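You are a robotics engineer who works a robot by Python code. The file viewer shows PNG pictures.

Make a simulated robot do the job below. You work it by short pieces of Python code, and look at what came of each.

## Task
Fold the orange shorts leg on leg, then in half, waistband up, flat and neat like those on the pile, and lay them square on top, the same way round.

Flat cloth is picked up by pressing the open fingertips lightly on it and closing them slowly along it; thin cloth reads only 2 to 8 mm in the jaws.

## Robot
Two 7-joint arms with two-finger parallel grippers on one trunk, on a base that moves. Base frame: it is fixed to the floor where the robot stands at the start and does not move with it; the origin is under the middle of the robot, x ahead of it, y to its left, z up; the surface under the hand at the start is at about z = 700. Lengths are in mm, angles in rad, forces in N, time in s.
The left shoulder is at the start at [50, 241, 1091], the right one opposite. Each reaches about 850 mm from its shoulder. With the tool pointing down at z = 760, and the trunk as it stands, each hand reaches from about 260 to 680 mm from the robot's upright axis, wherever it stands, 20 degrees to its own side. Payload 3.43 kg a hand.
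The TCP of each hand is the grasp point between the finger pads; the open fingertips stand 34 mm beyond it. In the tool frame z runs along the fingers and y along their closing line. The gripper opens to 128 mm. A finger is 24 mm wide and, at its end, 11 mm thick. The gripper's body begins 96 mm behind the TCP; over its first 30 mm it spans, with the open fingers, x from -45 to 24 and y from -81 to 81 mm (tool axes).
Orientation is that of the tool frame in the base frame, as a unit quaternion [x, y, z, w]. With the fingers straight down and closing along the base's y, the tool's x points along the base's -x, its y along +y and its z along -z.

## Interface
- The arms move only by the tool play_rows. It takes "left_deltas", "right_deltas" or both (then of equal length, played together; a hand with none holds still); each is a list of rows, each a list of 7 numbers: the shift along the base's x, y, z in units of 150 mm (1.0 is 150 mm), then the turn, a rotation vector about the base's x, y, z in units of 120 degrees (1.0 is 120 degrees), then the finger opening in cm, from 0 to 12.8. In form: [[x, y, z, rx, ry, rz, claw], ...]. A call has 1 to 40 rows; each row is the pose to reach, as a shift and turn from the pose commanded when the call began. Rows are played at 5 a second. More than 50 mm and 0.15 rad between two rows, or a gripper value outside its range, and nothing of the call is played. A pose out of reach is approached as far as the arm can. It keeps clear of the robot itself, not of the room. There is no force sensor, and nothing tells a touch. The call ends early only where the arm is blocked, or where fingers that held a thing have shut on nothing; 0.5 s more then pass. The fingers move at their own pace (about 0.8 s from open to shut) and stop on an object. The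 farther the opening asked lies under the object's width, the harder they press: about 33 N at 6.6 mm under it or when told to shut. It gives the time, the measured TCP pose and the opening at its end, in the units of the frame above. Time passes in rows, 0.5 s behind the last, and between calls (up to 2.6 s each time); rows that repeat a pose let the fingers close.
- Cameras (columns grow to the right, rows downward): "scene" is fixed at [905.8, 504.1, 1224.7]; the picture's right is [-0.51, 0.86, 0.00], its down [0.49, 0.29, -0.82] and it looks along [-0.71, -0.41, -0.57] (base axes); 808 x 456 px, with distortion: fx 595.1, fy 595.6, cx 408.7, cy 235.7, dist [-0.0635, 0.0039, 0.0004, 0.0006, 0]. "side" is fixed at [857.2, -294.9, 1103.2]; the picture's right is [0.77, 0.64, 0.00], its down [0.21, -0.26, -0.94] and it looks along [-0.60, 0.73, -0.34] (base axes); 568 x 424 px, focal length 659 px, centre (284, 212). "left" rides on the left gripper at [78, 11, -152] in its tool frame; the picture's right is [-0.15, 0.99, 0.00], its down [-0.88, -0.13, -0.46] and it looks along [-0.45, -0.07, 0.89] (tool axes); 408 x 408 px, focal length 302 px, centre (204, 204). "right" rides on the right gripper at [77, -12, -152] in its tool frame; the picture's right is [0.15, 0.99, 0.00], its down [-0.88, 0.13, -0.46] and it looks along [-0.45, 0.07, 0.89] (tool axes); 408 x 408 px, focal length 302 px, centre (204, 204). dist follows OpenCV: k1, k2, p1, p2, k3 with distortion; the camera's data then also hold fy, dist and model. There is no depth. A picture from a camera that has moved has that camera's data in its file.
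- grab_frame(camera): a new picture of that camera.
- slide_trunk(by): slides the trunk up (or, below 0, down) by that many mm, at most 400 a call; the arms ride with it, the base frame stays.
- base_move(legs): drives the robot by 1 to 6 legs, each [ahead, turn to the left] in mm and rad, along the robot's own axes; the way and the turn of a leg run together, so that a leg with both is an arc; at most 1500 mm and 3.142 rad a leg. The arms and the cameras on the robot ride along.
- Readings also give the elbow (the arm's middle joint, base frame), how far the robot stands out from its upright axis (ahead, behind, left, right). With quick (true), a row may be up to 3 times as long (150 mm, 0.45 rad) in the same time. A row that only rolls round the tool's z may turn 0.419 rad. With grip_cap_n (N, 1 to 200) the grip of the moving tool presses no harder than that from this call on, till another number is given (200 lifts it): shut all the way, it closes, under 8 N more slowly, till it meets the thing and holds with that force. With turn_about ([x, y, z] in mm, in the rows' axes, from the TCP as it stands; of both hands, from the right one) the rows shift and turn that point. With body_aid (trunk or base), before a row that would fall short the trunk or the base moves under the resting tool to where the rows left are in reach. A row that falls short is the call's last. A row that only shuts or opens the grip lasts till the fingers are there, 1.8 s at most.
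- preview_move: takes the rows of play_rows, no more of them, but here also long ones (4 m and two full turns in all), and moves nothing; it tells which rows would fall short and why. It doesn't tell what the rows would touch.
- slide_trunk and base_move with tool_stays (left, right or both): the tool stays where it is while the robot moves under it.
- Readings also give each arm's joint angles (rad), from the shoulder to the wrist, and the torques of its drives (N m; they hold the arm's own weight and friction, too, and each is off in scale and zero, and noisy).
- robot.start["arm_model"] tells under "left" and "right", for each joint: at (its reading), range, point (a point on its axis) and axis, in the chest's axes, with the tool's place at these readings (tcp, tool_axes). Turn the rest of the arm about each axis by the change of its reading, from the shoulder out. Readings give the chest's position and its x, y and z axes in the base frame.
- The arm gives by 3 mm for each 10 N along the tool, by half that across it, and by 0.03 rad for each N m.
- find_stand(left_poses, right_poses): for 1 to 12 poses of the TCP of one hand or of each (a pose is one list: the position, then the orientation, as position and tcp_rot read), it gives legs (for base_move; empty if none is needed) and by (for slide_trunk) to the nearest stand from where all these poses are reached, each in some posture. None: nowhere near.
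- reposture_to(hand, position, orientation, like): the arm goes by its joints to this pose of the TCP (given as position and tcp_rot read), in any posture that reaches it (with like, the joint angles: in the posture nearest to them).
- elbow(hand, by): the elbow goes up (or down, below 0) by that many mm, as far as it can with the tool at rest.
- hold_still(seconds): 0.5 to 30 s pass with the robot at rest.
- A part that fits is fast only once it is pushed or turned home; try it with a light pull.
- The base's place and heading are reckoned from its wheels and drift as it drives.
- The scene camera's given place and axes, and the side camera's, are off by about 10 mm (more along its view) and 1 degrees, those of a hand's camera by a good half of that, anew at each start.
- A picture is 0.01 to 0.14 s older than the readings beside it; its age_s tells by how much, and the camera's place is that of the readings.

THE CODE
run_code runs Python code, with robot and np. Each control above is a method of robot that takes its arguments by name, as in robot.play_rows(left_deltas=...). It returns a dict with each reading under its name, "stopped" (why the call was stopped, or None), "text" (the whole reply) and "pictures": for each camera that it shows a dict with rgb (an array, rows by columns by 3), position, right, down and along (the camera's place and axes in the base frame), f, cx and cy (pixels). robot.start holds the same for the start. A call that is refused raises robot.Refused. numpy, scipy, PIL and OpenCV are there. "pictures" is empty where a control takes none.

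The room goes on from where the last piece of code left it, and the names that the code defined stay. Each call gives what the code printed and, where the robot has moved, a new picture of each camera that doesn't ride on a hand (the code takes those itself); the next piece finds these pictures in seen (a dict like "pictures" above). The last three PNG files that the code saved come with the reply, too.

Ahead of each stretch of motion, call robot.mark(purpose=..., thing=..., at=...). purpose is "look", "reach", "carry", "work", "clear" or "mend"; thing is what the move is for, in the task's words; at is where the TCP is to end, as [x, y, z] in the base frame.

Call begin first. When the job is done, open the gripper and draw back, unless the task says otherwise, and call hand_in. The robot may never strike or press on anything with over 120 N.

Request:
begin()

```text
The code runs in /workdir/runs/start0.
time: 0.0
left_position: [290.8, 331.0, 990.5]
left_tcp_rot: [0.0, 1.0, 0.0, 0.0]
left_opening: 128.0
left_joint angles: [0.105, 2.033, 0.225, 2.283, -1.009, 1.51, -2.419]
left_joint torques: [3.42, 6.18, 3.59, -3.81, -0.04, -0.02, 0.0]
left_elbow: [55.0, 517.0, 1235.0]
right_position: [439.3, 28.2, 945.5]
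right_tcp_rot: [0.0, 1.0, 0.0, 0.0]
right_opening: 128.0
right_joint angles: [1.827, 0.12, -1.607, 1.456, -1.316, 1.595, -1.808]
right_joint torques: [17.31, 1.26, 7.34, -2.17, 0.1, 0.05, -0.05]
right_elbow: [350.0, -259.0, 1169.0]
trunk travel left (down, up): [-262.0, 139.0]
robot x, y, heading: [3.4, 1.2, 0.001]
stands out: [480.0, 280.0, 590.0, 310.0]
chest position: [0.0, 0.0, 1091.1]
chest axes: [[1.0, 0.0, 0.0], [0.0, 1.0, 0.0], [0.0, 0.0, 1.0]]
at 0 s; pictures: scene, side
```

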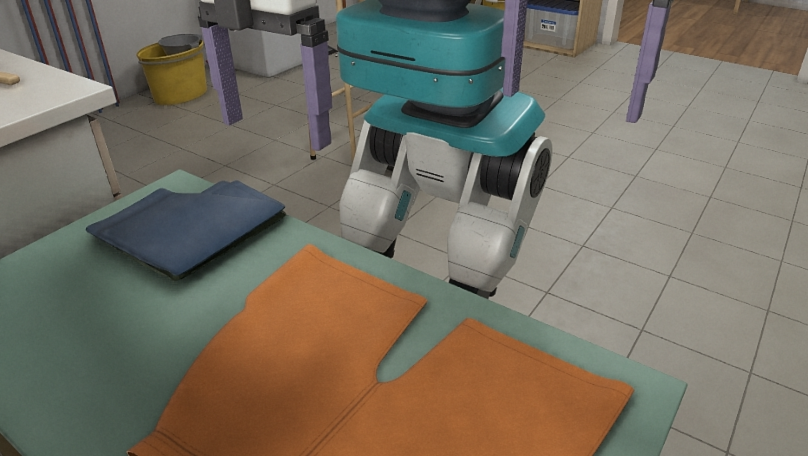

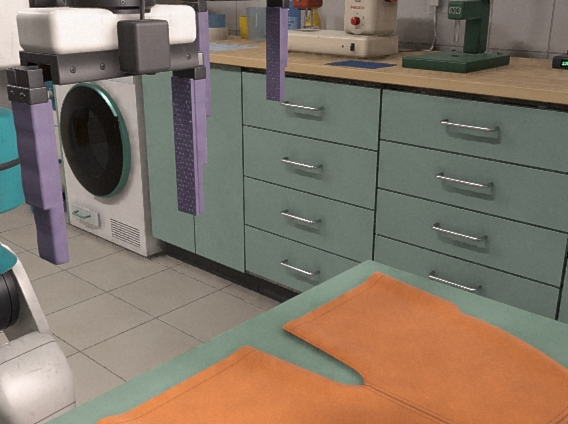

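```python
from PIL import Image
import cv2, json
print(robot.start.keys())
for k,v in robot.start.items():
    if k not in('pictures','text'): print(k,v)
P={}
for c in ['scene','side','left','right']:
    r=robot.grab_frame(camera=c)
    p=r['pictures'][c]; P[c]=p
    print(c,{k:v for k,v in p.items() if k!='rgb'})
Image.fromarray(P['scene']['rgb']).resize((1616,912),Image.LANCZOS).save('scene.png')
Image.fromarray(P['left']['rgb']).resize((816,816),Image.LANCZOS).save('l.png')
Image.fromarray(P['right']['rgb']).resize((816,816),Image.LANCZOS).save('r.png')
```

```text
dict_keys(['stopped', 'text', 'time', 'left_position', 'left_tcp_rot', 'left_opening', 'left_joint angles', 'left_joint torques', 'left_elbow', 'right_position', 'right_tcp_rot', 'right_opening', 'right_joint angles', 'right_joint torques', 'right_elbow', 'trunk travel left (down, up)', 'robot x, y, heading', 'stands out', 'chest position', 'chest axes', 'pictures', 'arm_model'])
stopped None
time 0.0
left_position [290.8, 331.0, 990.5]
left_tcp_rot [0.0, 1.0, 0.0, 0.0]
left_opening 128.0
left_joint angles [0.105, 2.033, 0.225, 2.283, -1.009, 1.51, -2.419]
left_joint torques [3.42, 6.18, 3.59, -3.81, -0.04, -0.02, 0.0]
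left_elbow [55.0, 517.0, 1235.0]
right_position [439.3, 28.2, 945.5]
right_tcp_rot [0.0, 1.0, 0.0, 0.0]
right_opening 128.0
right_joint angles [1.827, 0.12, -1.607, 1.456, -1.316, 1.595, -1.808]
right_joint torques [17.31, 1.26, 7.34, -2.17, 0.1, 0.05, -0.05]
right_elbow [350.0, -259.0, 1169.0]
trunk travel left (down, up) [-262.0, 139.0]
robot x, y, heading [3.4, 1.2, 0.001]
stands out [480.0, 280.0, 590.0, 310.0]
chest position [0.0, 0.0, 1091.1]
chest axes [[1.0, 0.0, 0.0], [0.0, 1.0, 0.0], [0.0, 0.0, 1.0]]
arm_model {'left': {'at': [0.10489, 2.03278, 0.22497, 2.28254, -1.0088, 1.50901, -2.41903], 'range': [[-1.15192, 2.96706], [-0.40143, 2.56563], [-2.56563, 2.56563], [0.03491, 2.51327], [-2.86234, 2.86234], [-2.00713, 2.00713], [-3.00197, 3.00197]], 'point': [[50.0, 176.8, 0.0], [50.0, 241.2, 0.0], [45.7, 324.4, 41.2], [54.5, 516.7, 143.4], [138.1, 465.6, 148.1], [290.8, 330.9, 135.5], [290.8, 330.9, 80.5]], 'axis': [[0.0, -1.0, 0.0], [0.9945, 0.0, 0.1046], [0.0466, -0.8951, -0.4433], [0.3131, 0.4345, -0.8445], [-0.7487, 0.66, 0.062], [0.6612, 0.7502, 0.0002], [0.0, -0.0003, 1.0]], 'slides': [False, False, False, False, False, False, False], 'tcp': [290.8, 331.0, -100.5], 'tool_axes': [[-1.0, -0.0002, 0.0], [-0.0002, 1.0, 0.0003], [0.0, 0.0003, -1.0]]}, 'right': {'at': [1.82788, 0.12078, -1.60745, 1.45595, -1.31633, 1.59506, -1.80834], 'range': [[-1.15192, 2.96706], [-0.40143, 2.56563], [-2.56563, 2.56563], [0.03491, 2.51327], [-2.86234, 2.86234], [-2.00713, 2.00713], [-3.00197, 3.00197]], 'point': [[50.0, -176.7, 0.0], [50.0, -241.1, 0.0], [139.3, -252.4, 23.5], [350.1, -258.6, 78.1], [391.5, -170.0, 85.5], [439.4, 28.2, 90.4], [439.4, 28.2, 35.4]], 'axis': [[0.0, -1.0, 0.0], [0.2543, 0.0, -0.9671], [0.9601, -0.1204, 0.2524], [-0.2498, 0.0364, 0.9676], [0.235, 0.9717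, 0.0241], [-0.972, 0.235, 0.0003], [-0.0004, -0.0001, -1.0]], 'slides': [False, False, False, False, False, False, False], 'tcp': [439.3, 28.2, -145.6], 'tool_axes': [[-1.0, -0.0002, 0.0004], [-0.0002, 1.0, -0.0001], [-0.0004, -0.0001, -1.0]]}}
scene {'position': array([ 905.8,  504.1, 1224.7]), 'right': array([-0.5062,  0.8624,  0.    ]), 'down': array([ 0.494 ,  0.29  , -0.8197]), 'along': array([-0.7069, -0.4149, -0.5728]), 'f': 595.1, 'cx': 408.7, 'cy': 235.7, 'fy': 595.6, 'dist': array([-0.0635,  0.0039,  0.0004,  0.0006,  0.    ]), 'model': 'radial', 'age_s': 0.033}
side {'position': array([ 857.2, -294.9, 1103.2]), 'right': array([0.7725, 0.635 , 0.    ]), 'down': array([ 0.2143, -0.2607, -0.9413]), 'along': array([-0.5978,  0.7272, -0.3375]), 'f': 658.7, 'cx': 284.0, 'cy': 212.0, 'age_s': 0.017}
left {'position': array([ 214.2,  343. , 1142.2]), 'right': array([ 1.453e-01,  9.893e-01, -7.000e-04]), 'down': array([ 0.8814, -0.129 ,  0.4545]), 'along': array([ 0.4496, -0.0667, -0.8908]), 'f': 301.8, 'cx': 204.0, 'cy': 204.0, 'age_s': 0.042}
right {'position': array([ 361.7,   16.7, 1097.8]), 'right': array([-1.475e-01,  9.891e-01, -6.000e-04]), 'down': array([0.8813, 0.1317, 0.4539]), 'along': array([ 0.4491,  0.0665, -0.891 ]), 'f': 301.8, 'cx': 204.0, 'cy': 204.0, 'age_s': 0.033}
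at 0 s; pictures: scene.png, l.png, r.png
```

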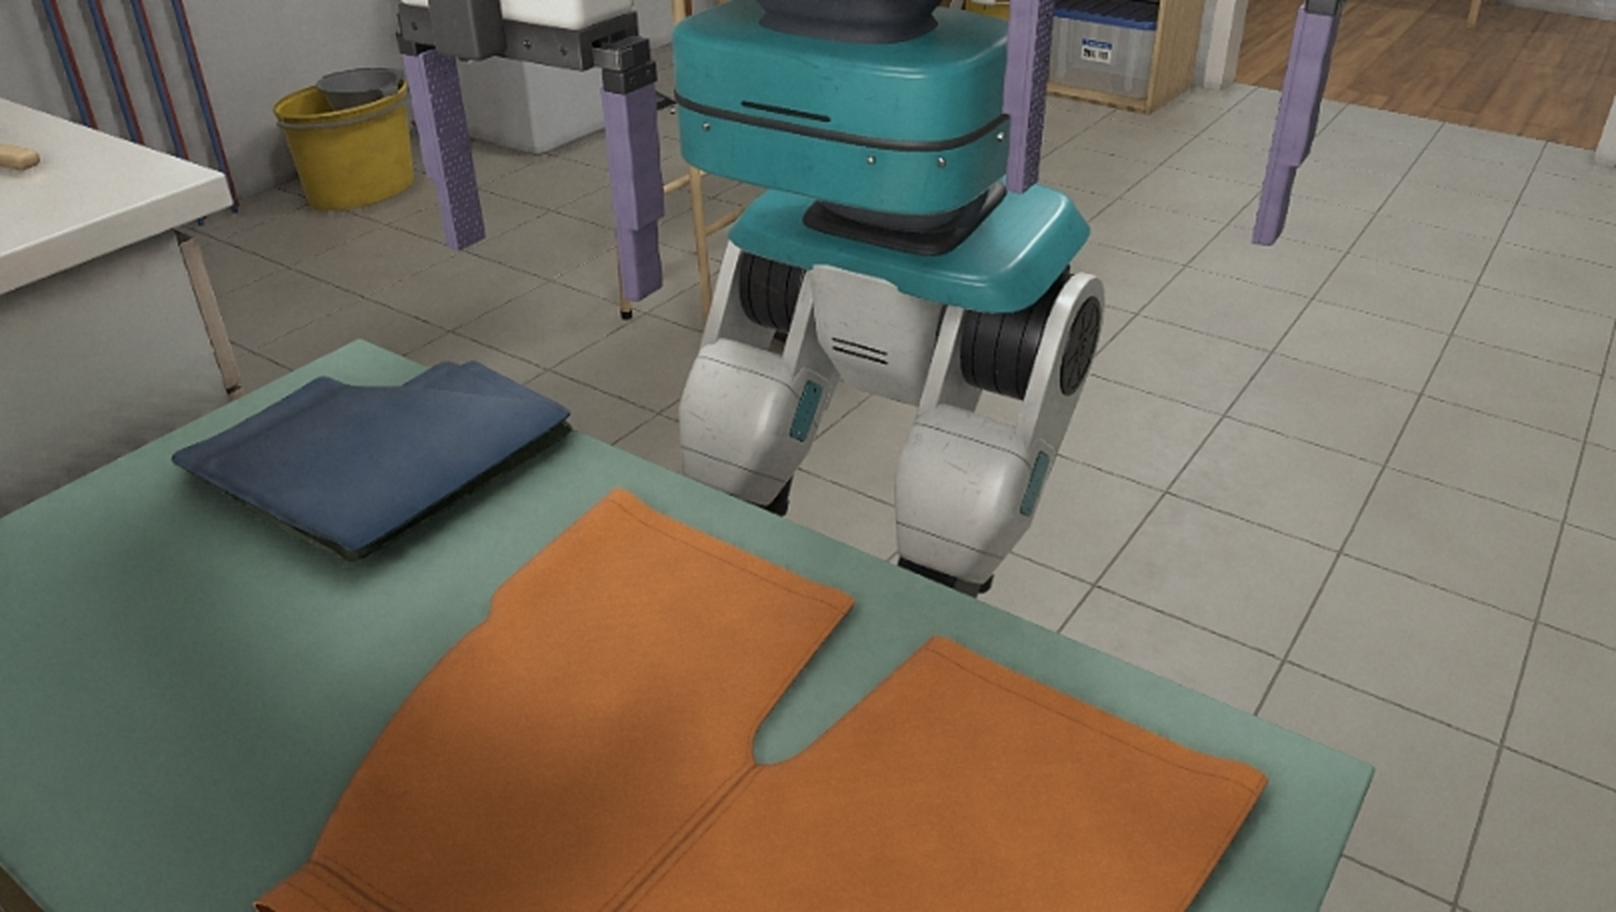

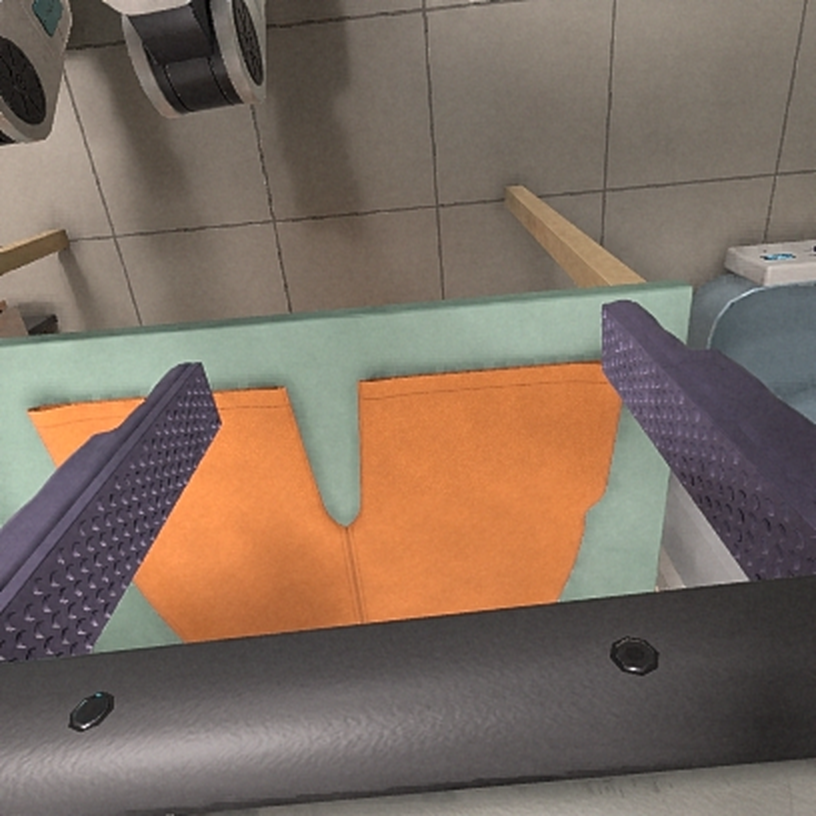

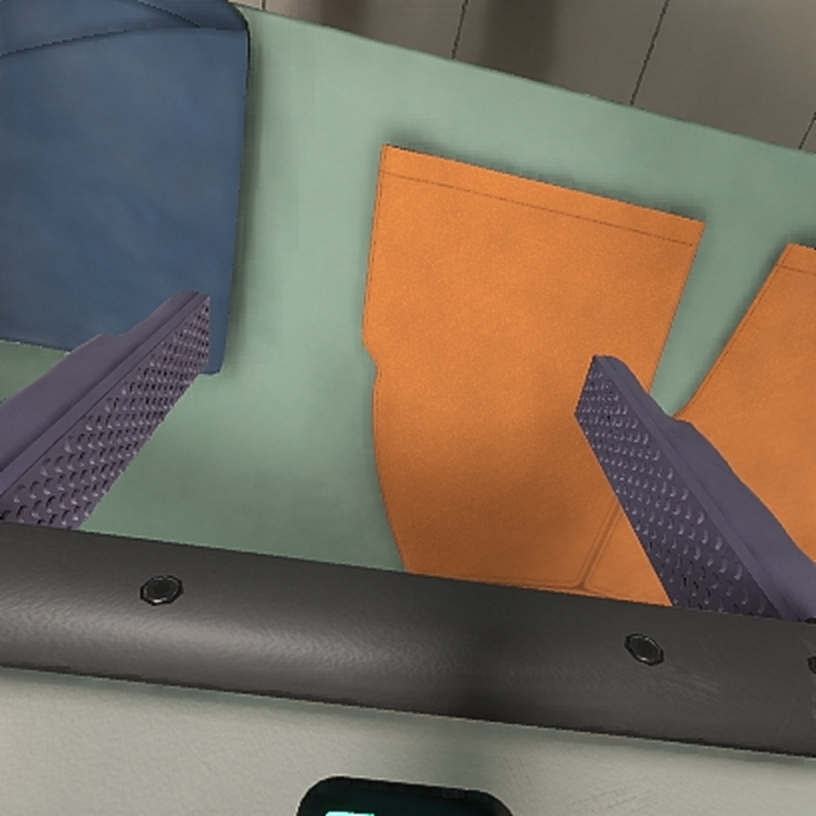

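```python
from scipy.spatial.transform import Rotation as Rot
from PIL import ImageDraw
def proj(p,X):
    X=np.asarray(X,float); d=X-np.asarray(p['position'])
    z=d@np.asarray(p['along']); x=d@np.asarray(p['right'])/z; y=d@np.asarray(p['down'])/z
    if 'dist' in p and p['dist'] is not None:
        k1,k2,p1,p2,k3=p['dist']; r2=x*x+y*y; k=1+k1*r2+k2*r2**2+k3*r2**3
        x,y=x*k+2*p1*x*y+p2*(r2+2*x*x), y*k+p1*(r2+2*y*y)+2*p2*x*y
    return np.stack([p['f']*x+p['cx'],p.get('fy',p['f'])*y+p['cy']],-1),z
def ray(p,uv):
    u,v=uv; x=(u-p['cx'])/p['f']; y=(v-p['cy'])/p.get('fy',p['f'])
    if 'dist' in p and p['dist'] is not None:
        x,y=cv2.undistortPoints(np.array([[[x,y]]],float),np.eye(3),np.array(p['dist'],float))[0,0]
    d=np.asarray(p['along'])+x*np.asarray(p['right'])+y*np.asarray(p['down'])
    return np.asarray(p['position'],float),d/np.linalg.norm(d)
def onz(p,uv,z=700):
    o,d=ray(p,uv); return o+d*(z-o[2])/d[2]
def tri(*prs):
    A=np.zeros((3,3));b=np.zeros(3);rs=[]
    for p,uv in prs:
        o,d=ray(p,uv);M=np.eye(3)-np.outer(d,d);A+=M;b+=M@o;rs.append((o,M))
    X=np.linalg.solve(A,b);return X,[round(float(np.linalg.norm(M@(X-o))),1) for o,M in rs]
def ortho(p,z=700,xr=(200,900),yr=(-560,560),s=1.25,grid=True):
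    # picture: up = +x, left = +y
    xs=np.arange(xr[1],xr[0],-1/s); ys=np.arange(yr[1],yr[0],-1/s)
    Y,X=np.meshgrid(ys,xs); W=np.stack([X,Y,np.full_like(X,z)],-1)
    uv,zz=proj(p,W); uv[zz<=0]=-1
    o=np.asarray(p['position']); d=W-o; cosang=(d@np.asarray(p['along']))/np.linalg.norm(d,axis=-1); uv[cosang<0.6]=-1
    im=cv2.remap(np.ascontiguousarray(p['rgb']),uv[...,0].astype(np.float32),uv[...,1].astype(np.float32),cv2.INTER_CUBIC)
    im=Image.fromarray(im)
    if grid:
        dr=ImageDraw.Draw(im,'RGBA')
        for x in range(int(np.ceil(xr[0]/50)*50),xr[1],50):
            r=(xr[1]-x)*s; dr.line([(0,r),(im.width,r)],fill=(255,255,255,70 if x%100==0 else 30)); dr.text((2,r),str(x),fill=(255,255,0,255))
        for y in range(int(np.ceil(yr[0]/50)*50),yr[1],50):
            c=(yr[1]-y)*s; dr.line([(c,0),(c,im.height)],fill=(255,255,255,70 if y%100==0 else 30)); dr.text((c+2,2),str(y),fill=(255,255,0,255))
    return im
P0=dict(P)
ortho(P['scene']).save('o1.png'); ortho(P['left']).save('o2.png'); ortho(P['right']).save('o3.png')
```

```text
at 0 s; pictures: o1.png, o2.png, o3.png
```

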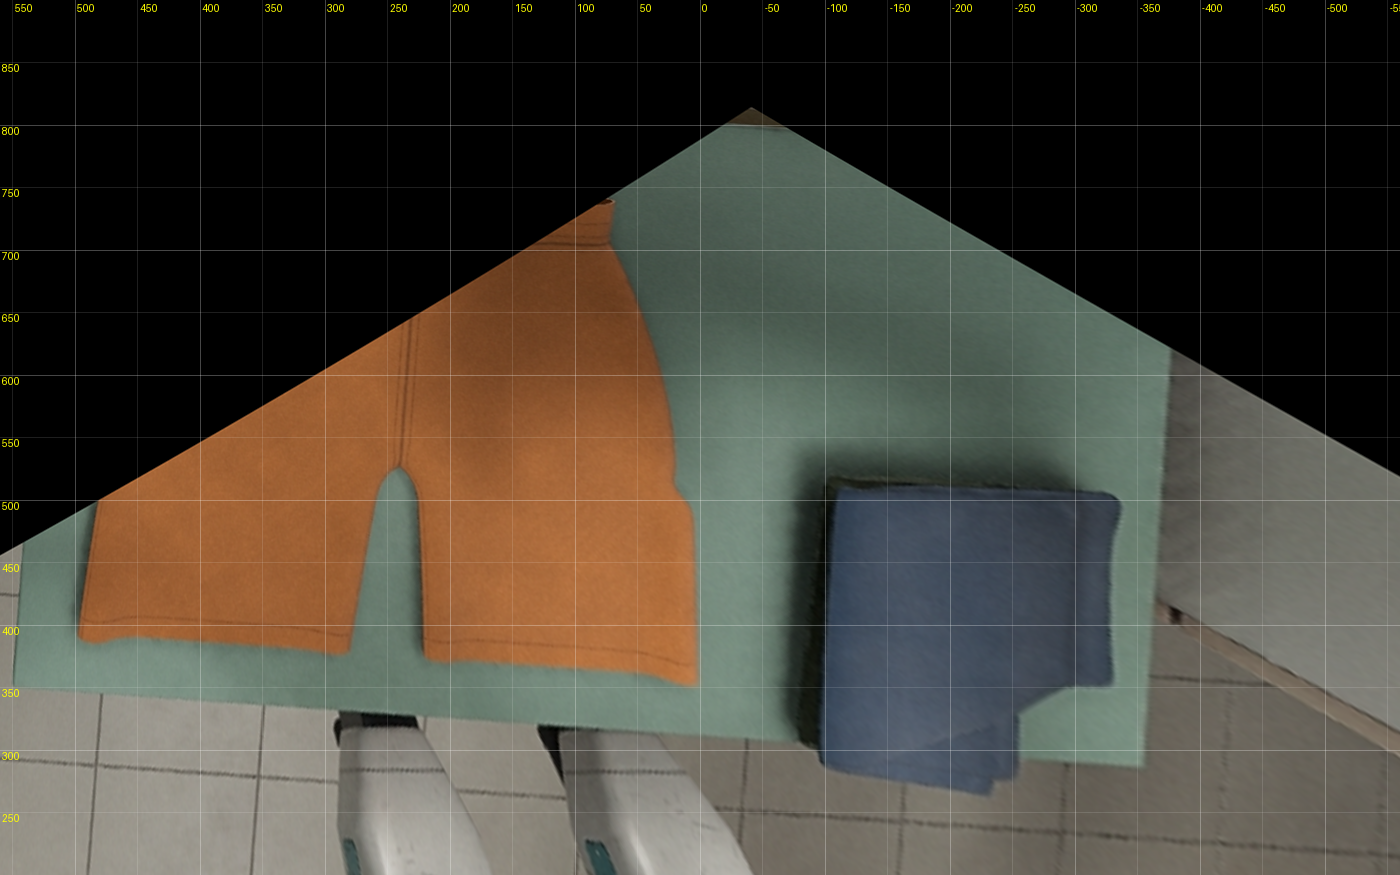

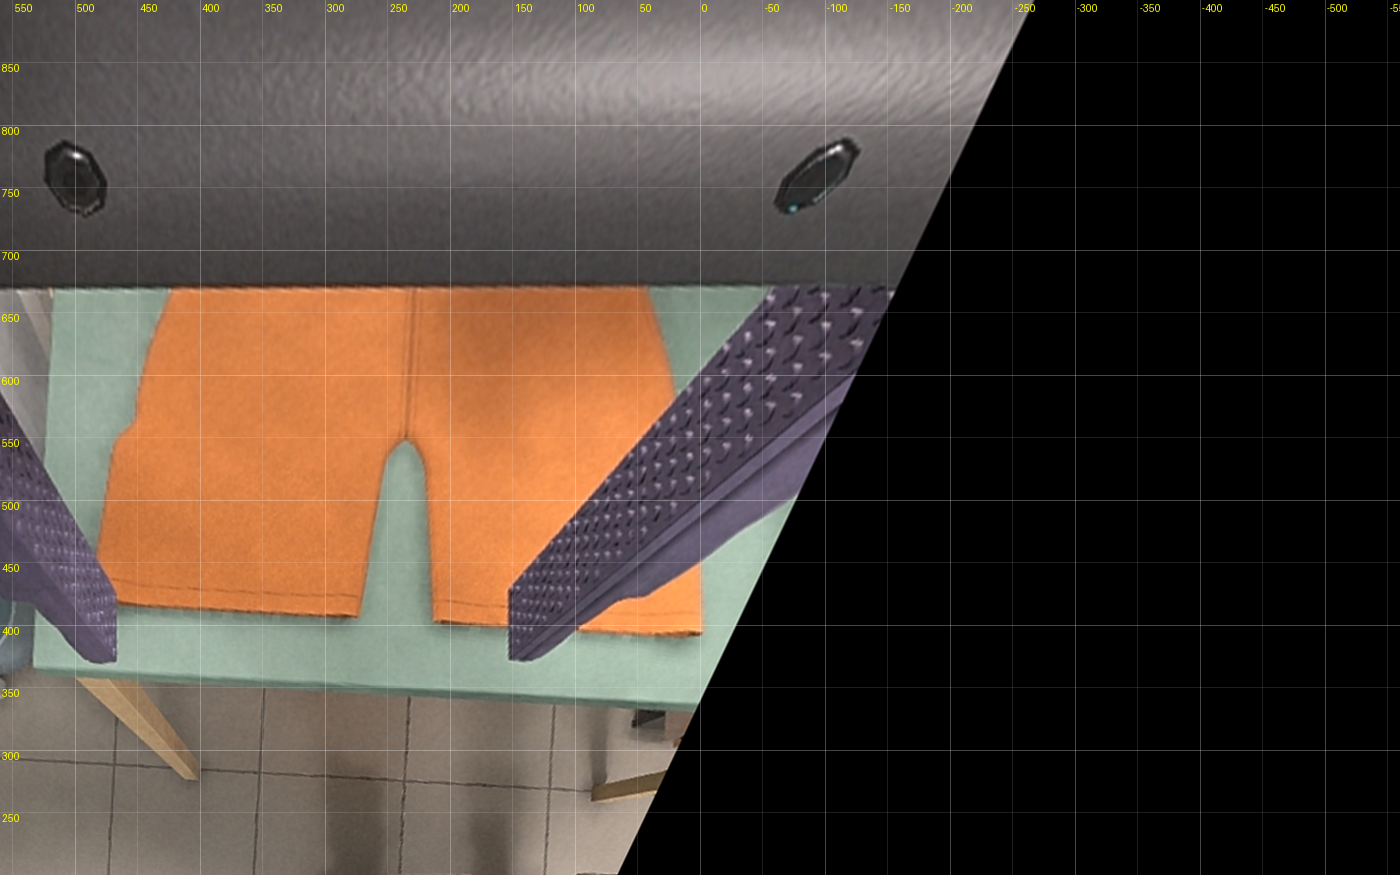

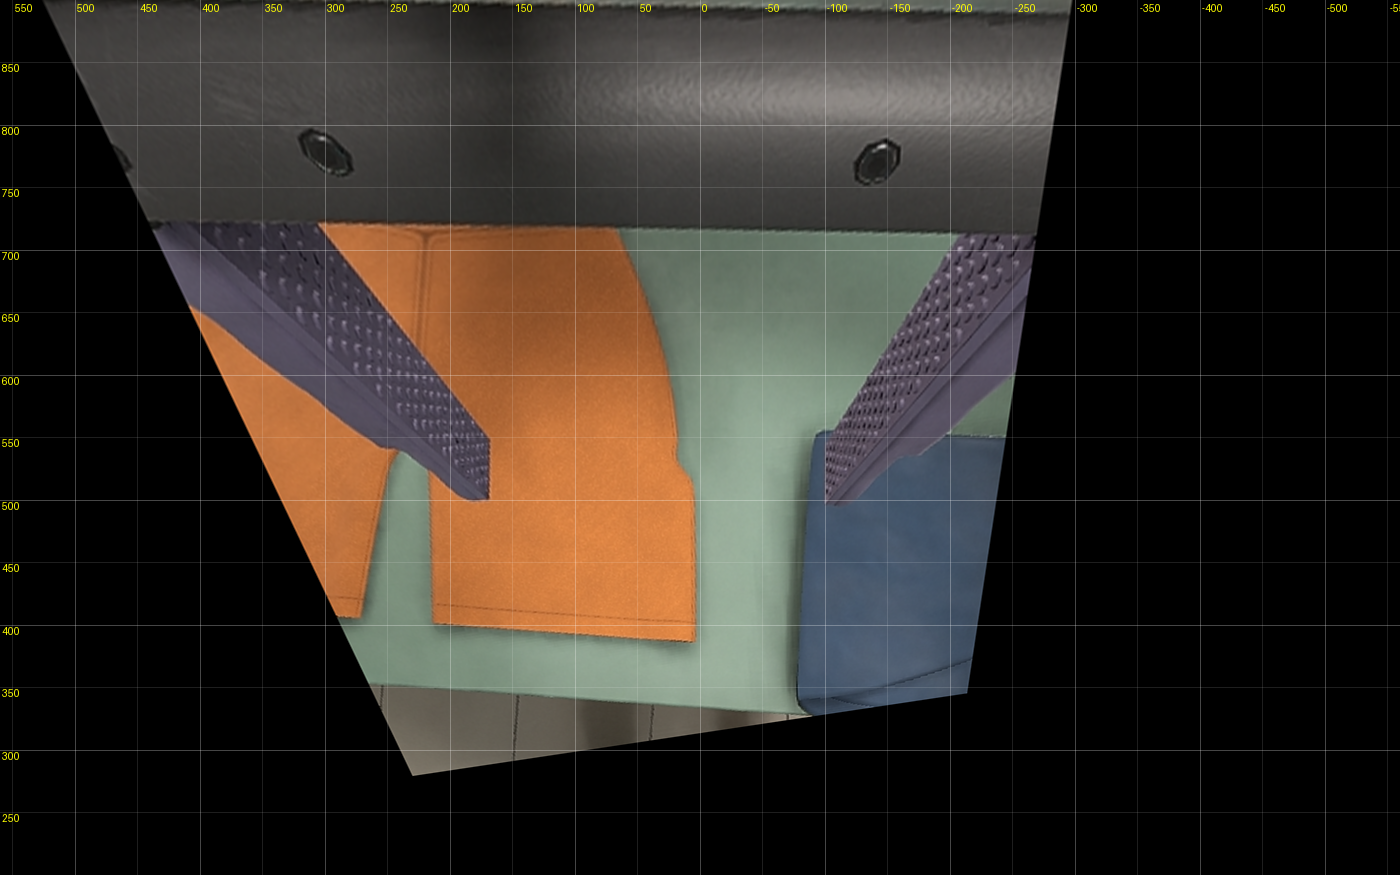

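```python
def crop(p,box,k,name,gamma=1.0,ticks=10):
    a=p['rgb'].astype(float)/255
    a=(a**gamma*255).clip(0,255).astype(np.uint8)
    im=Image.fromarray(a).crop(box); im=im.resize((im.width*k,im.height*k),Image.BICUBIC)
    dr=ImageDraw.Draw(im,'RGBA')
    if ticks:
        for u in range(int(np.ceil(box[0]/ticks)*ticks),box[2],ticks):
            c=(u-box[0]+.5)*k; dr.line([(c,0),(c,8)],fill=(255,255,0,255)); 
            if u%(2*ticks)==0: dr.text((c-8,9),str(u),fill=(255,255,0,255))
        for v in range(int(np.ceil(box[1]/ticks)*ticks),box[3],ticks):
            c=(v-box[1]+.5)*k; dr.line([(0,c),(8,c)],fill=(255,255,0,255)); 
            if v%(2*ticks)==0: dr.text((10,c-5),str(v),fill=(255,255,0,255))
    if name: im.save(name)
    return im
def avg(c,n=8):
    ps=[robot.grab_frame(camera=c)['pictures'][c] for _ in range(n)]
    p=dict(ps[-1]); p['rgb']=np.mean([q['rgb'].astype(float) for q in ps],0).round().astype(np.uint8); return p
for c in P: P0[c]=avg(c)
crop(P0['scene'],(70,160,310,295),6,'a.png',0.6)
crop(P0['right'],(0,0,204,204),5,'b.png',0.7)
crop(P0['side'],(60,240,568,424),3,'c.png',1.0)
```

```text
at 0 s; pictures: a.png, b.png, c.png
```

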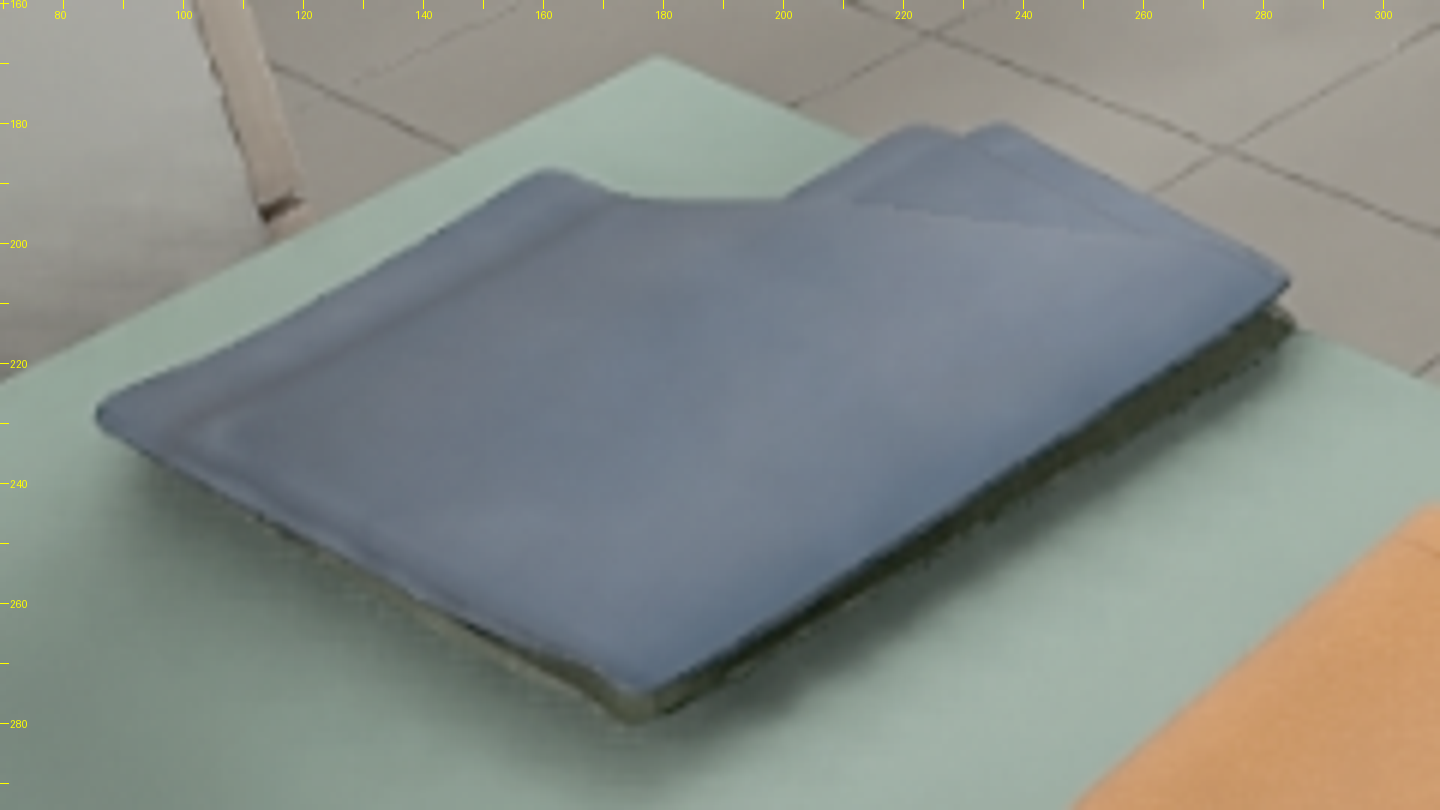

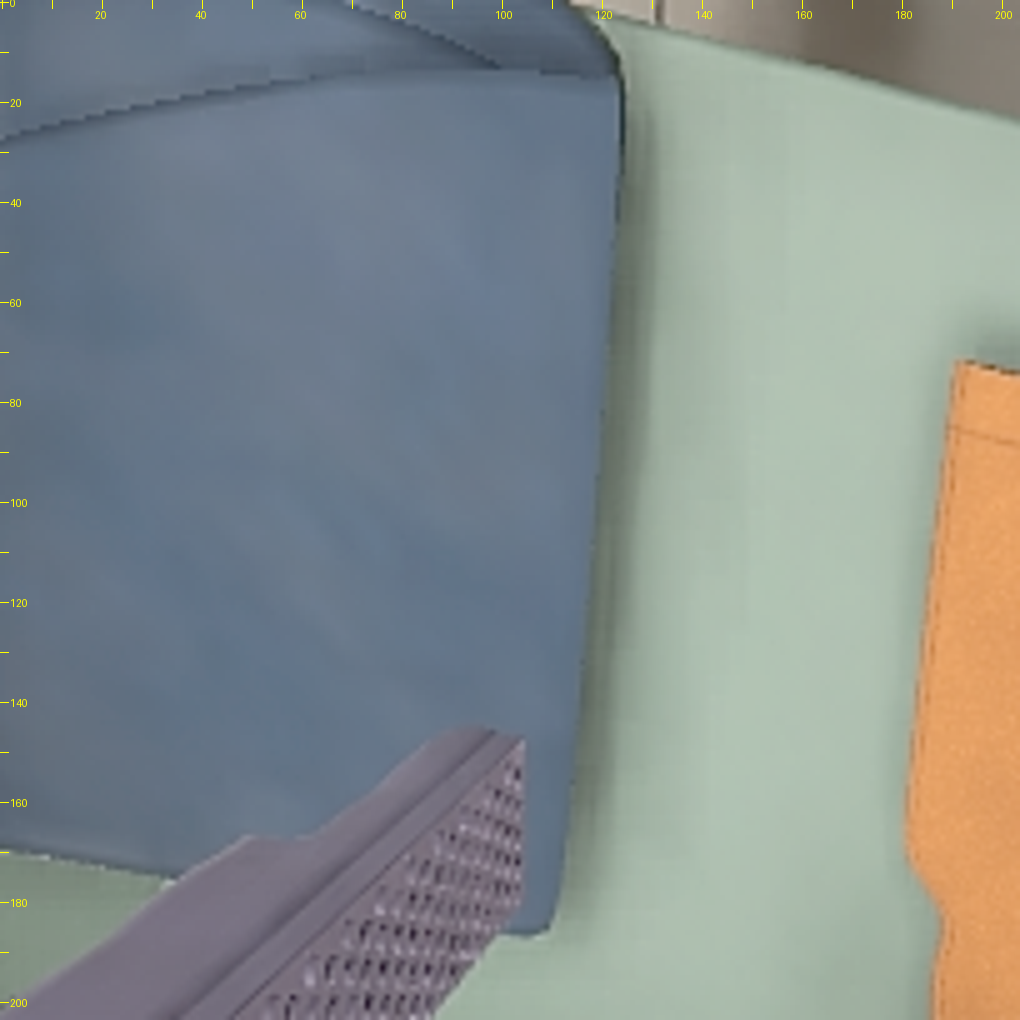

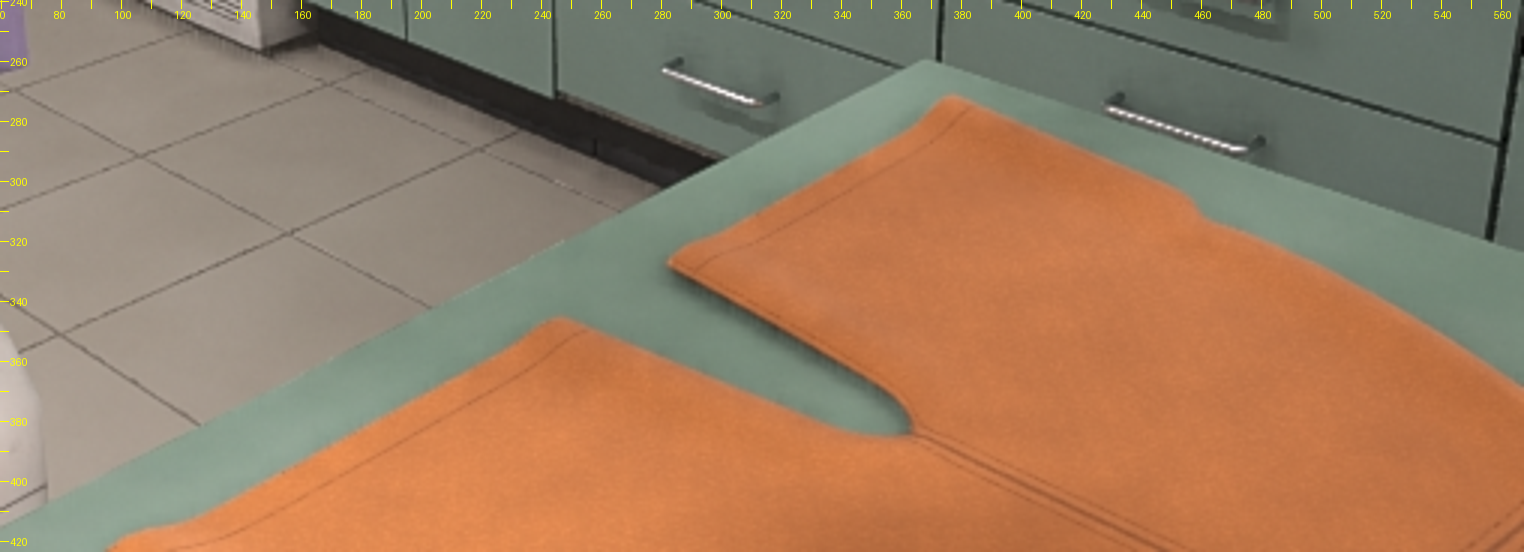

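```python
crop(P0['left'],(0,90,408,330),4,'a.png',0.9)
crop(P0['right'],(80,0,408,310),4,'b.png',0.9)
crop(P0['scene'],(230,230,700,456),3,'c.png',0.8)
```

```text
at 0 s; pictures: a.png, b.png, c.png
```

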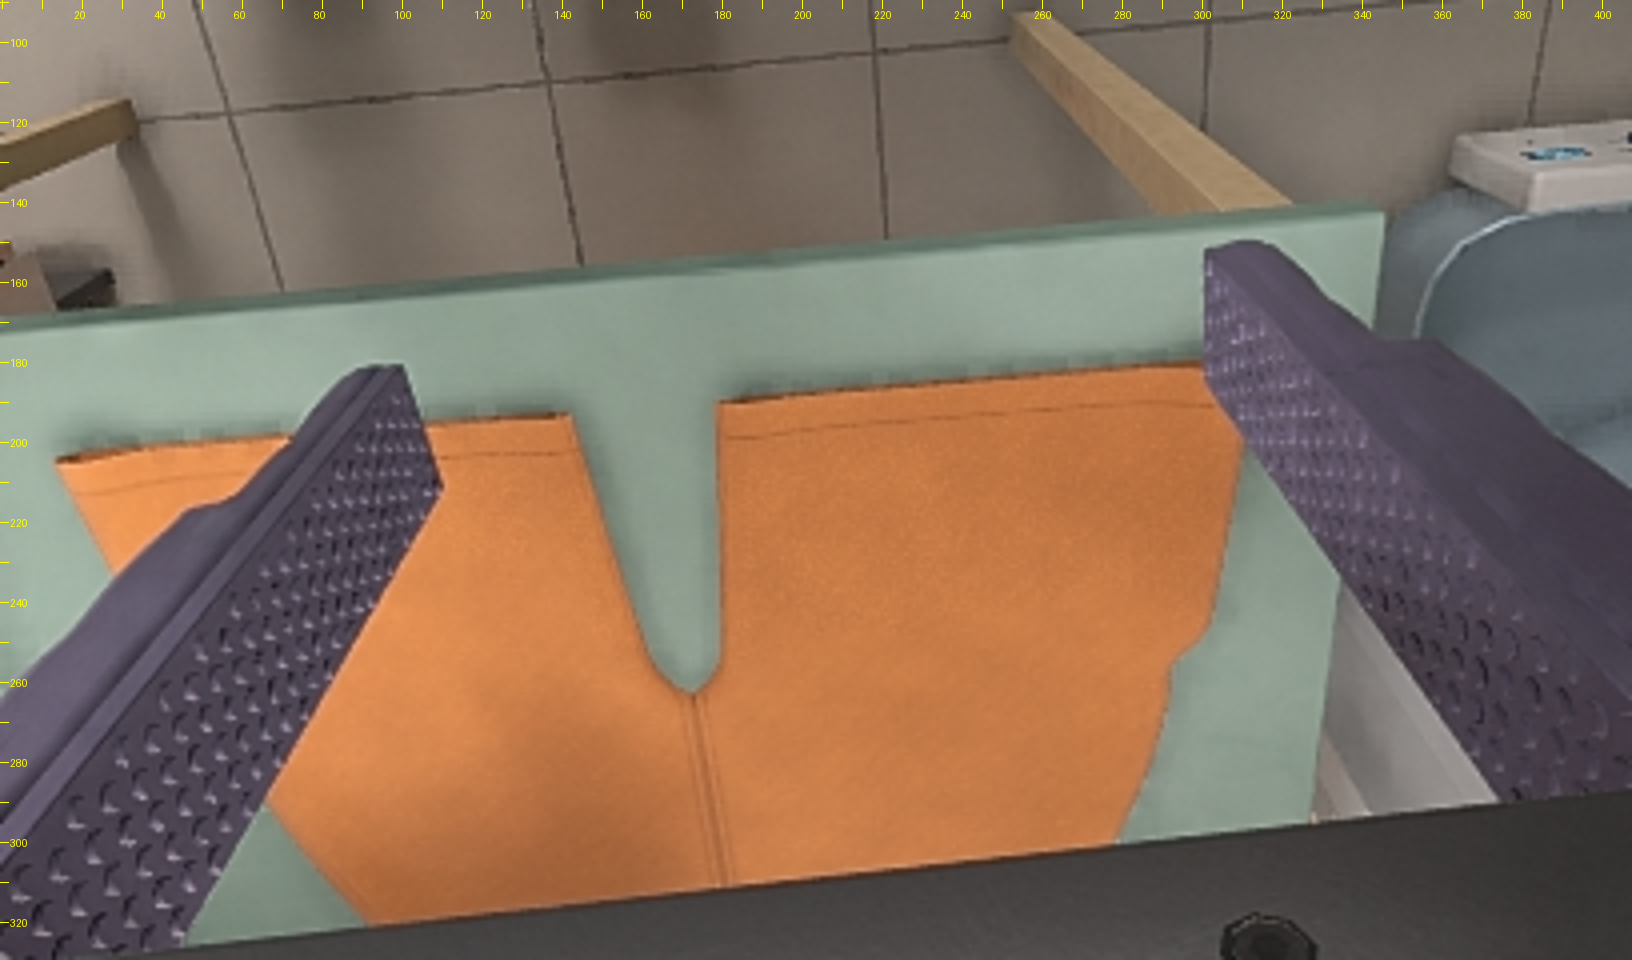

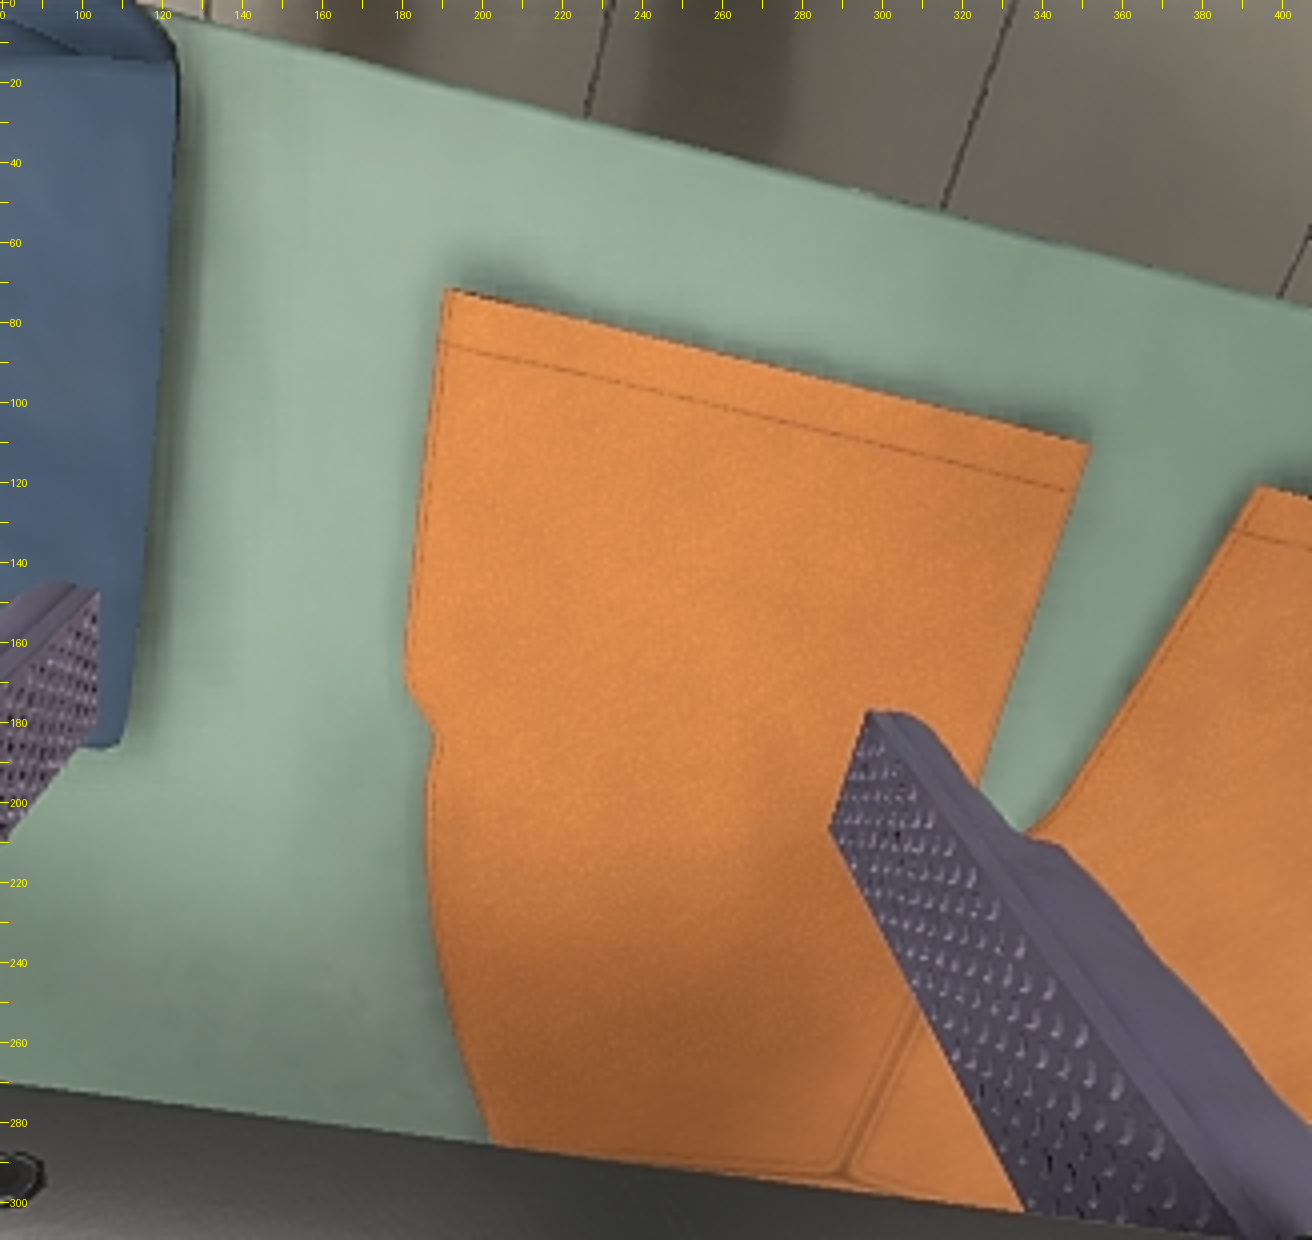

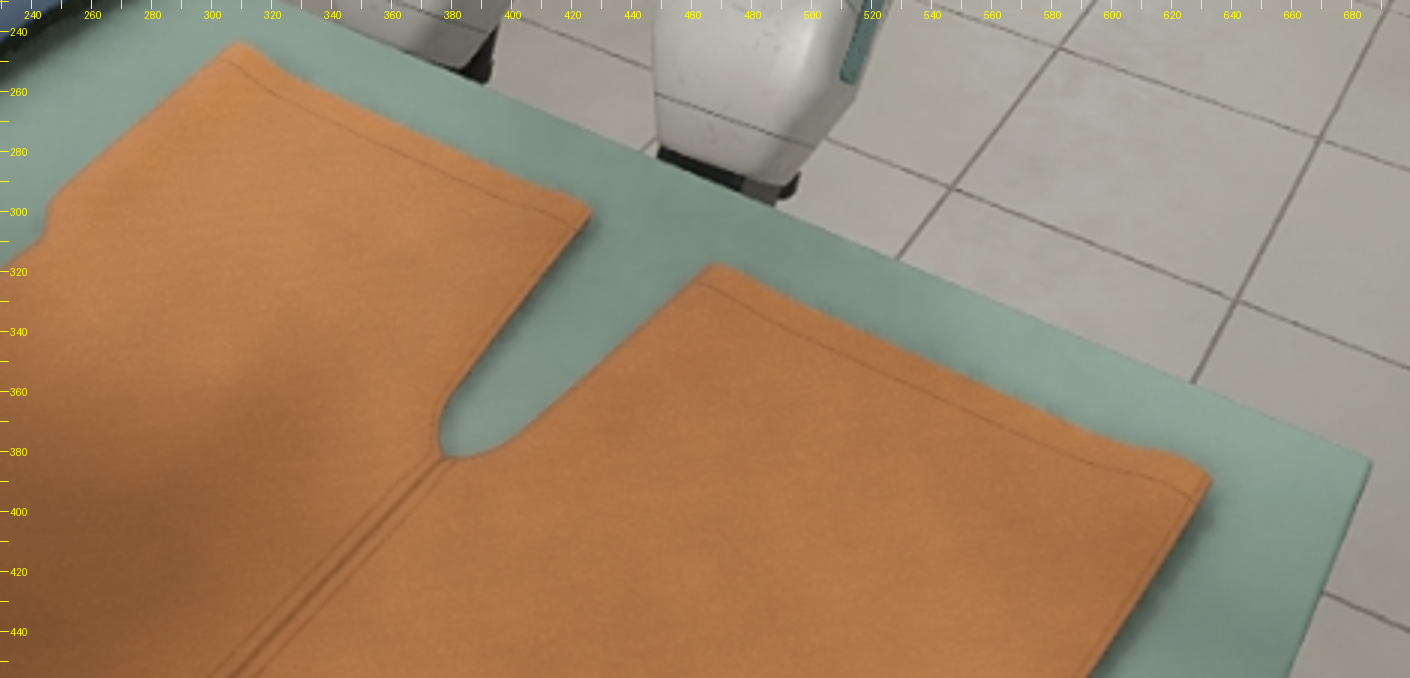

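```python
a=crop(P0['scene'],(190,60,350,170),6,None,0.8); b=crop(P0['scene'],(490,50,670,140),6,None,0.8)
im=Image.new('RGB',(1080,1200)); im.paste(a,(0,0)); im.paste(b,(0,660)); im.save('a.png')
crop(P0['side'],(0,60,310,280),5,'b.png',0.9)
```

```text
at 0 s; pictures: a.png, b.png
```

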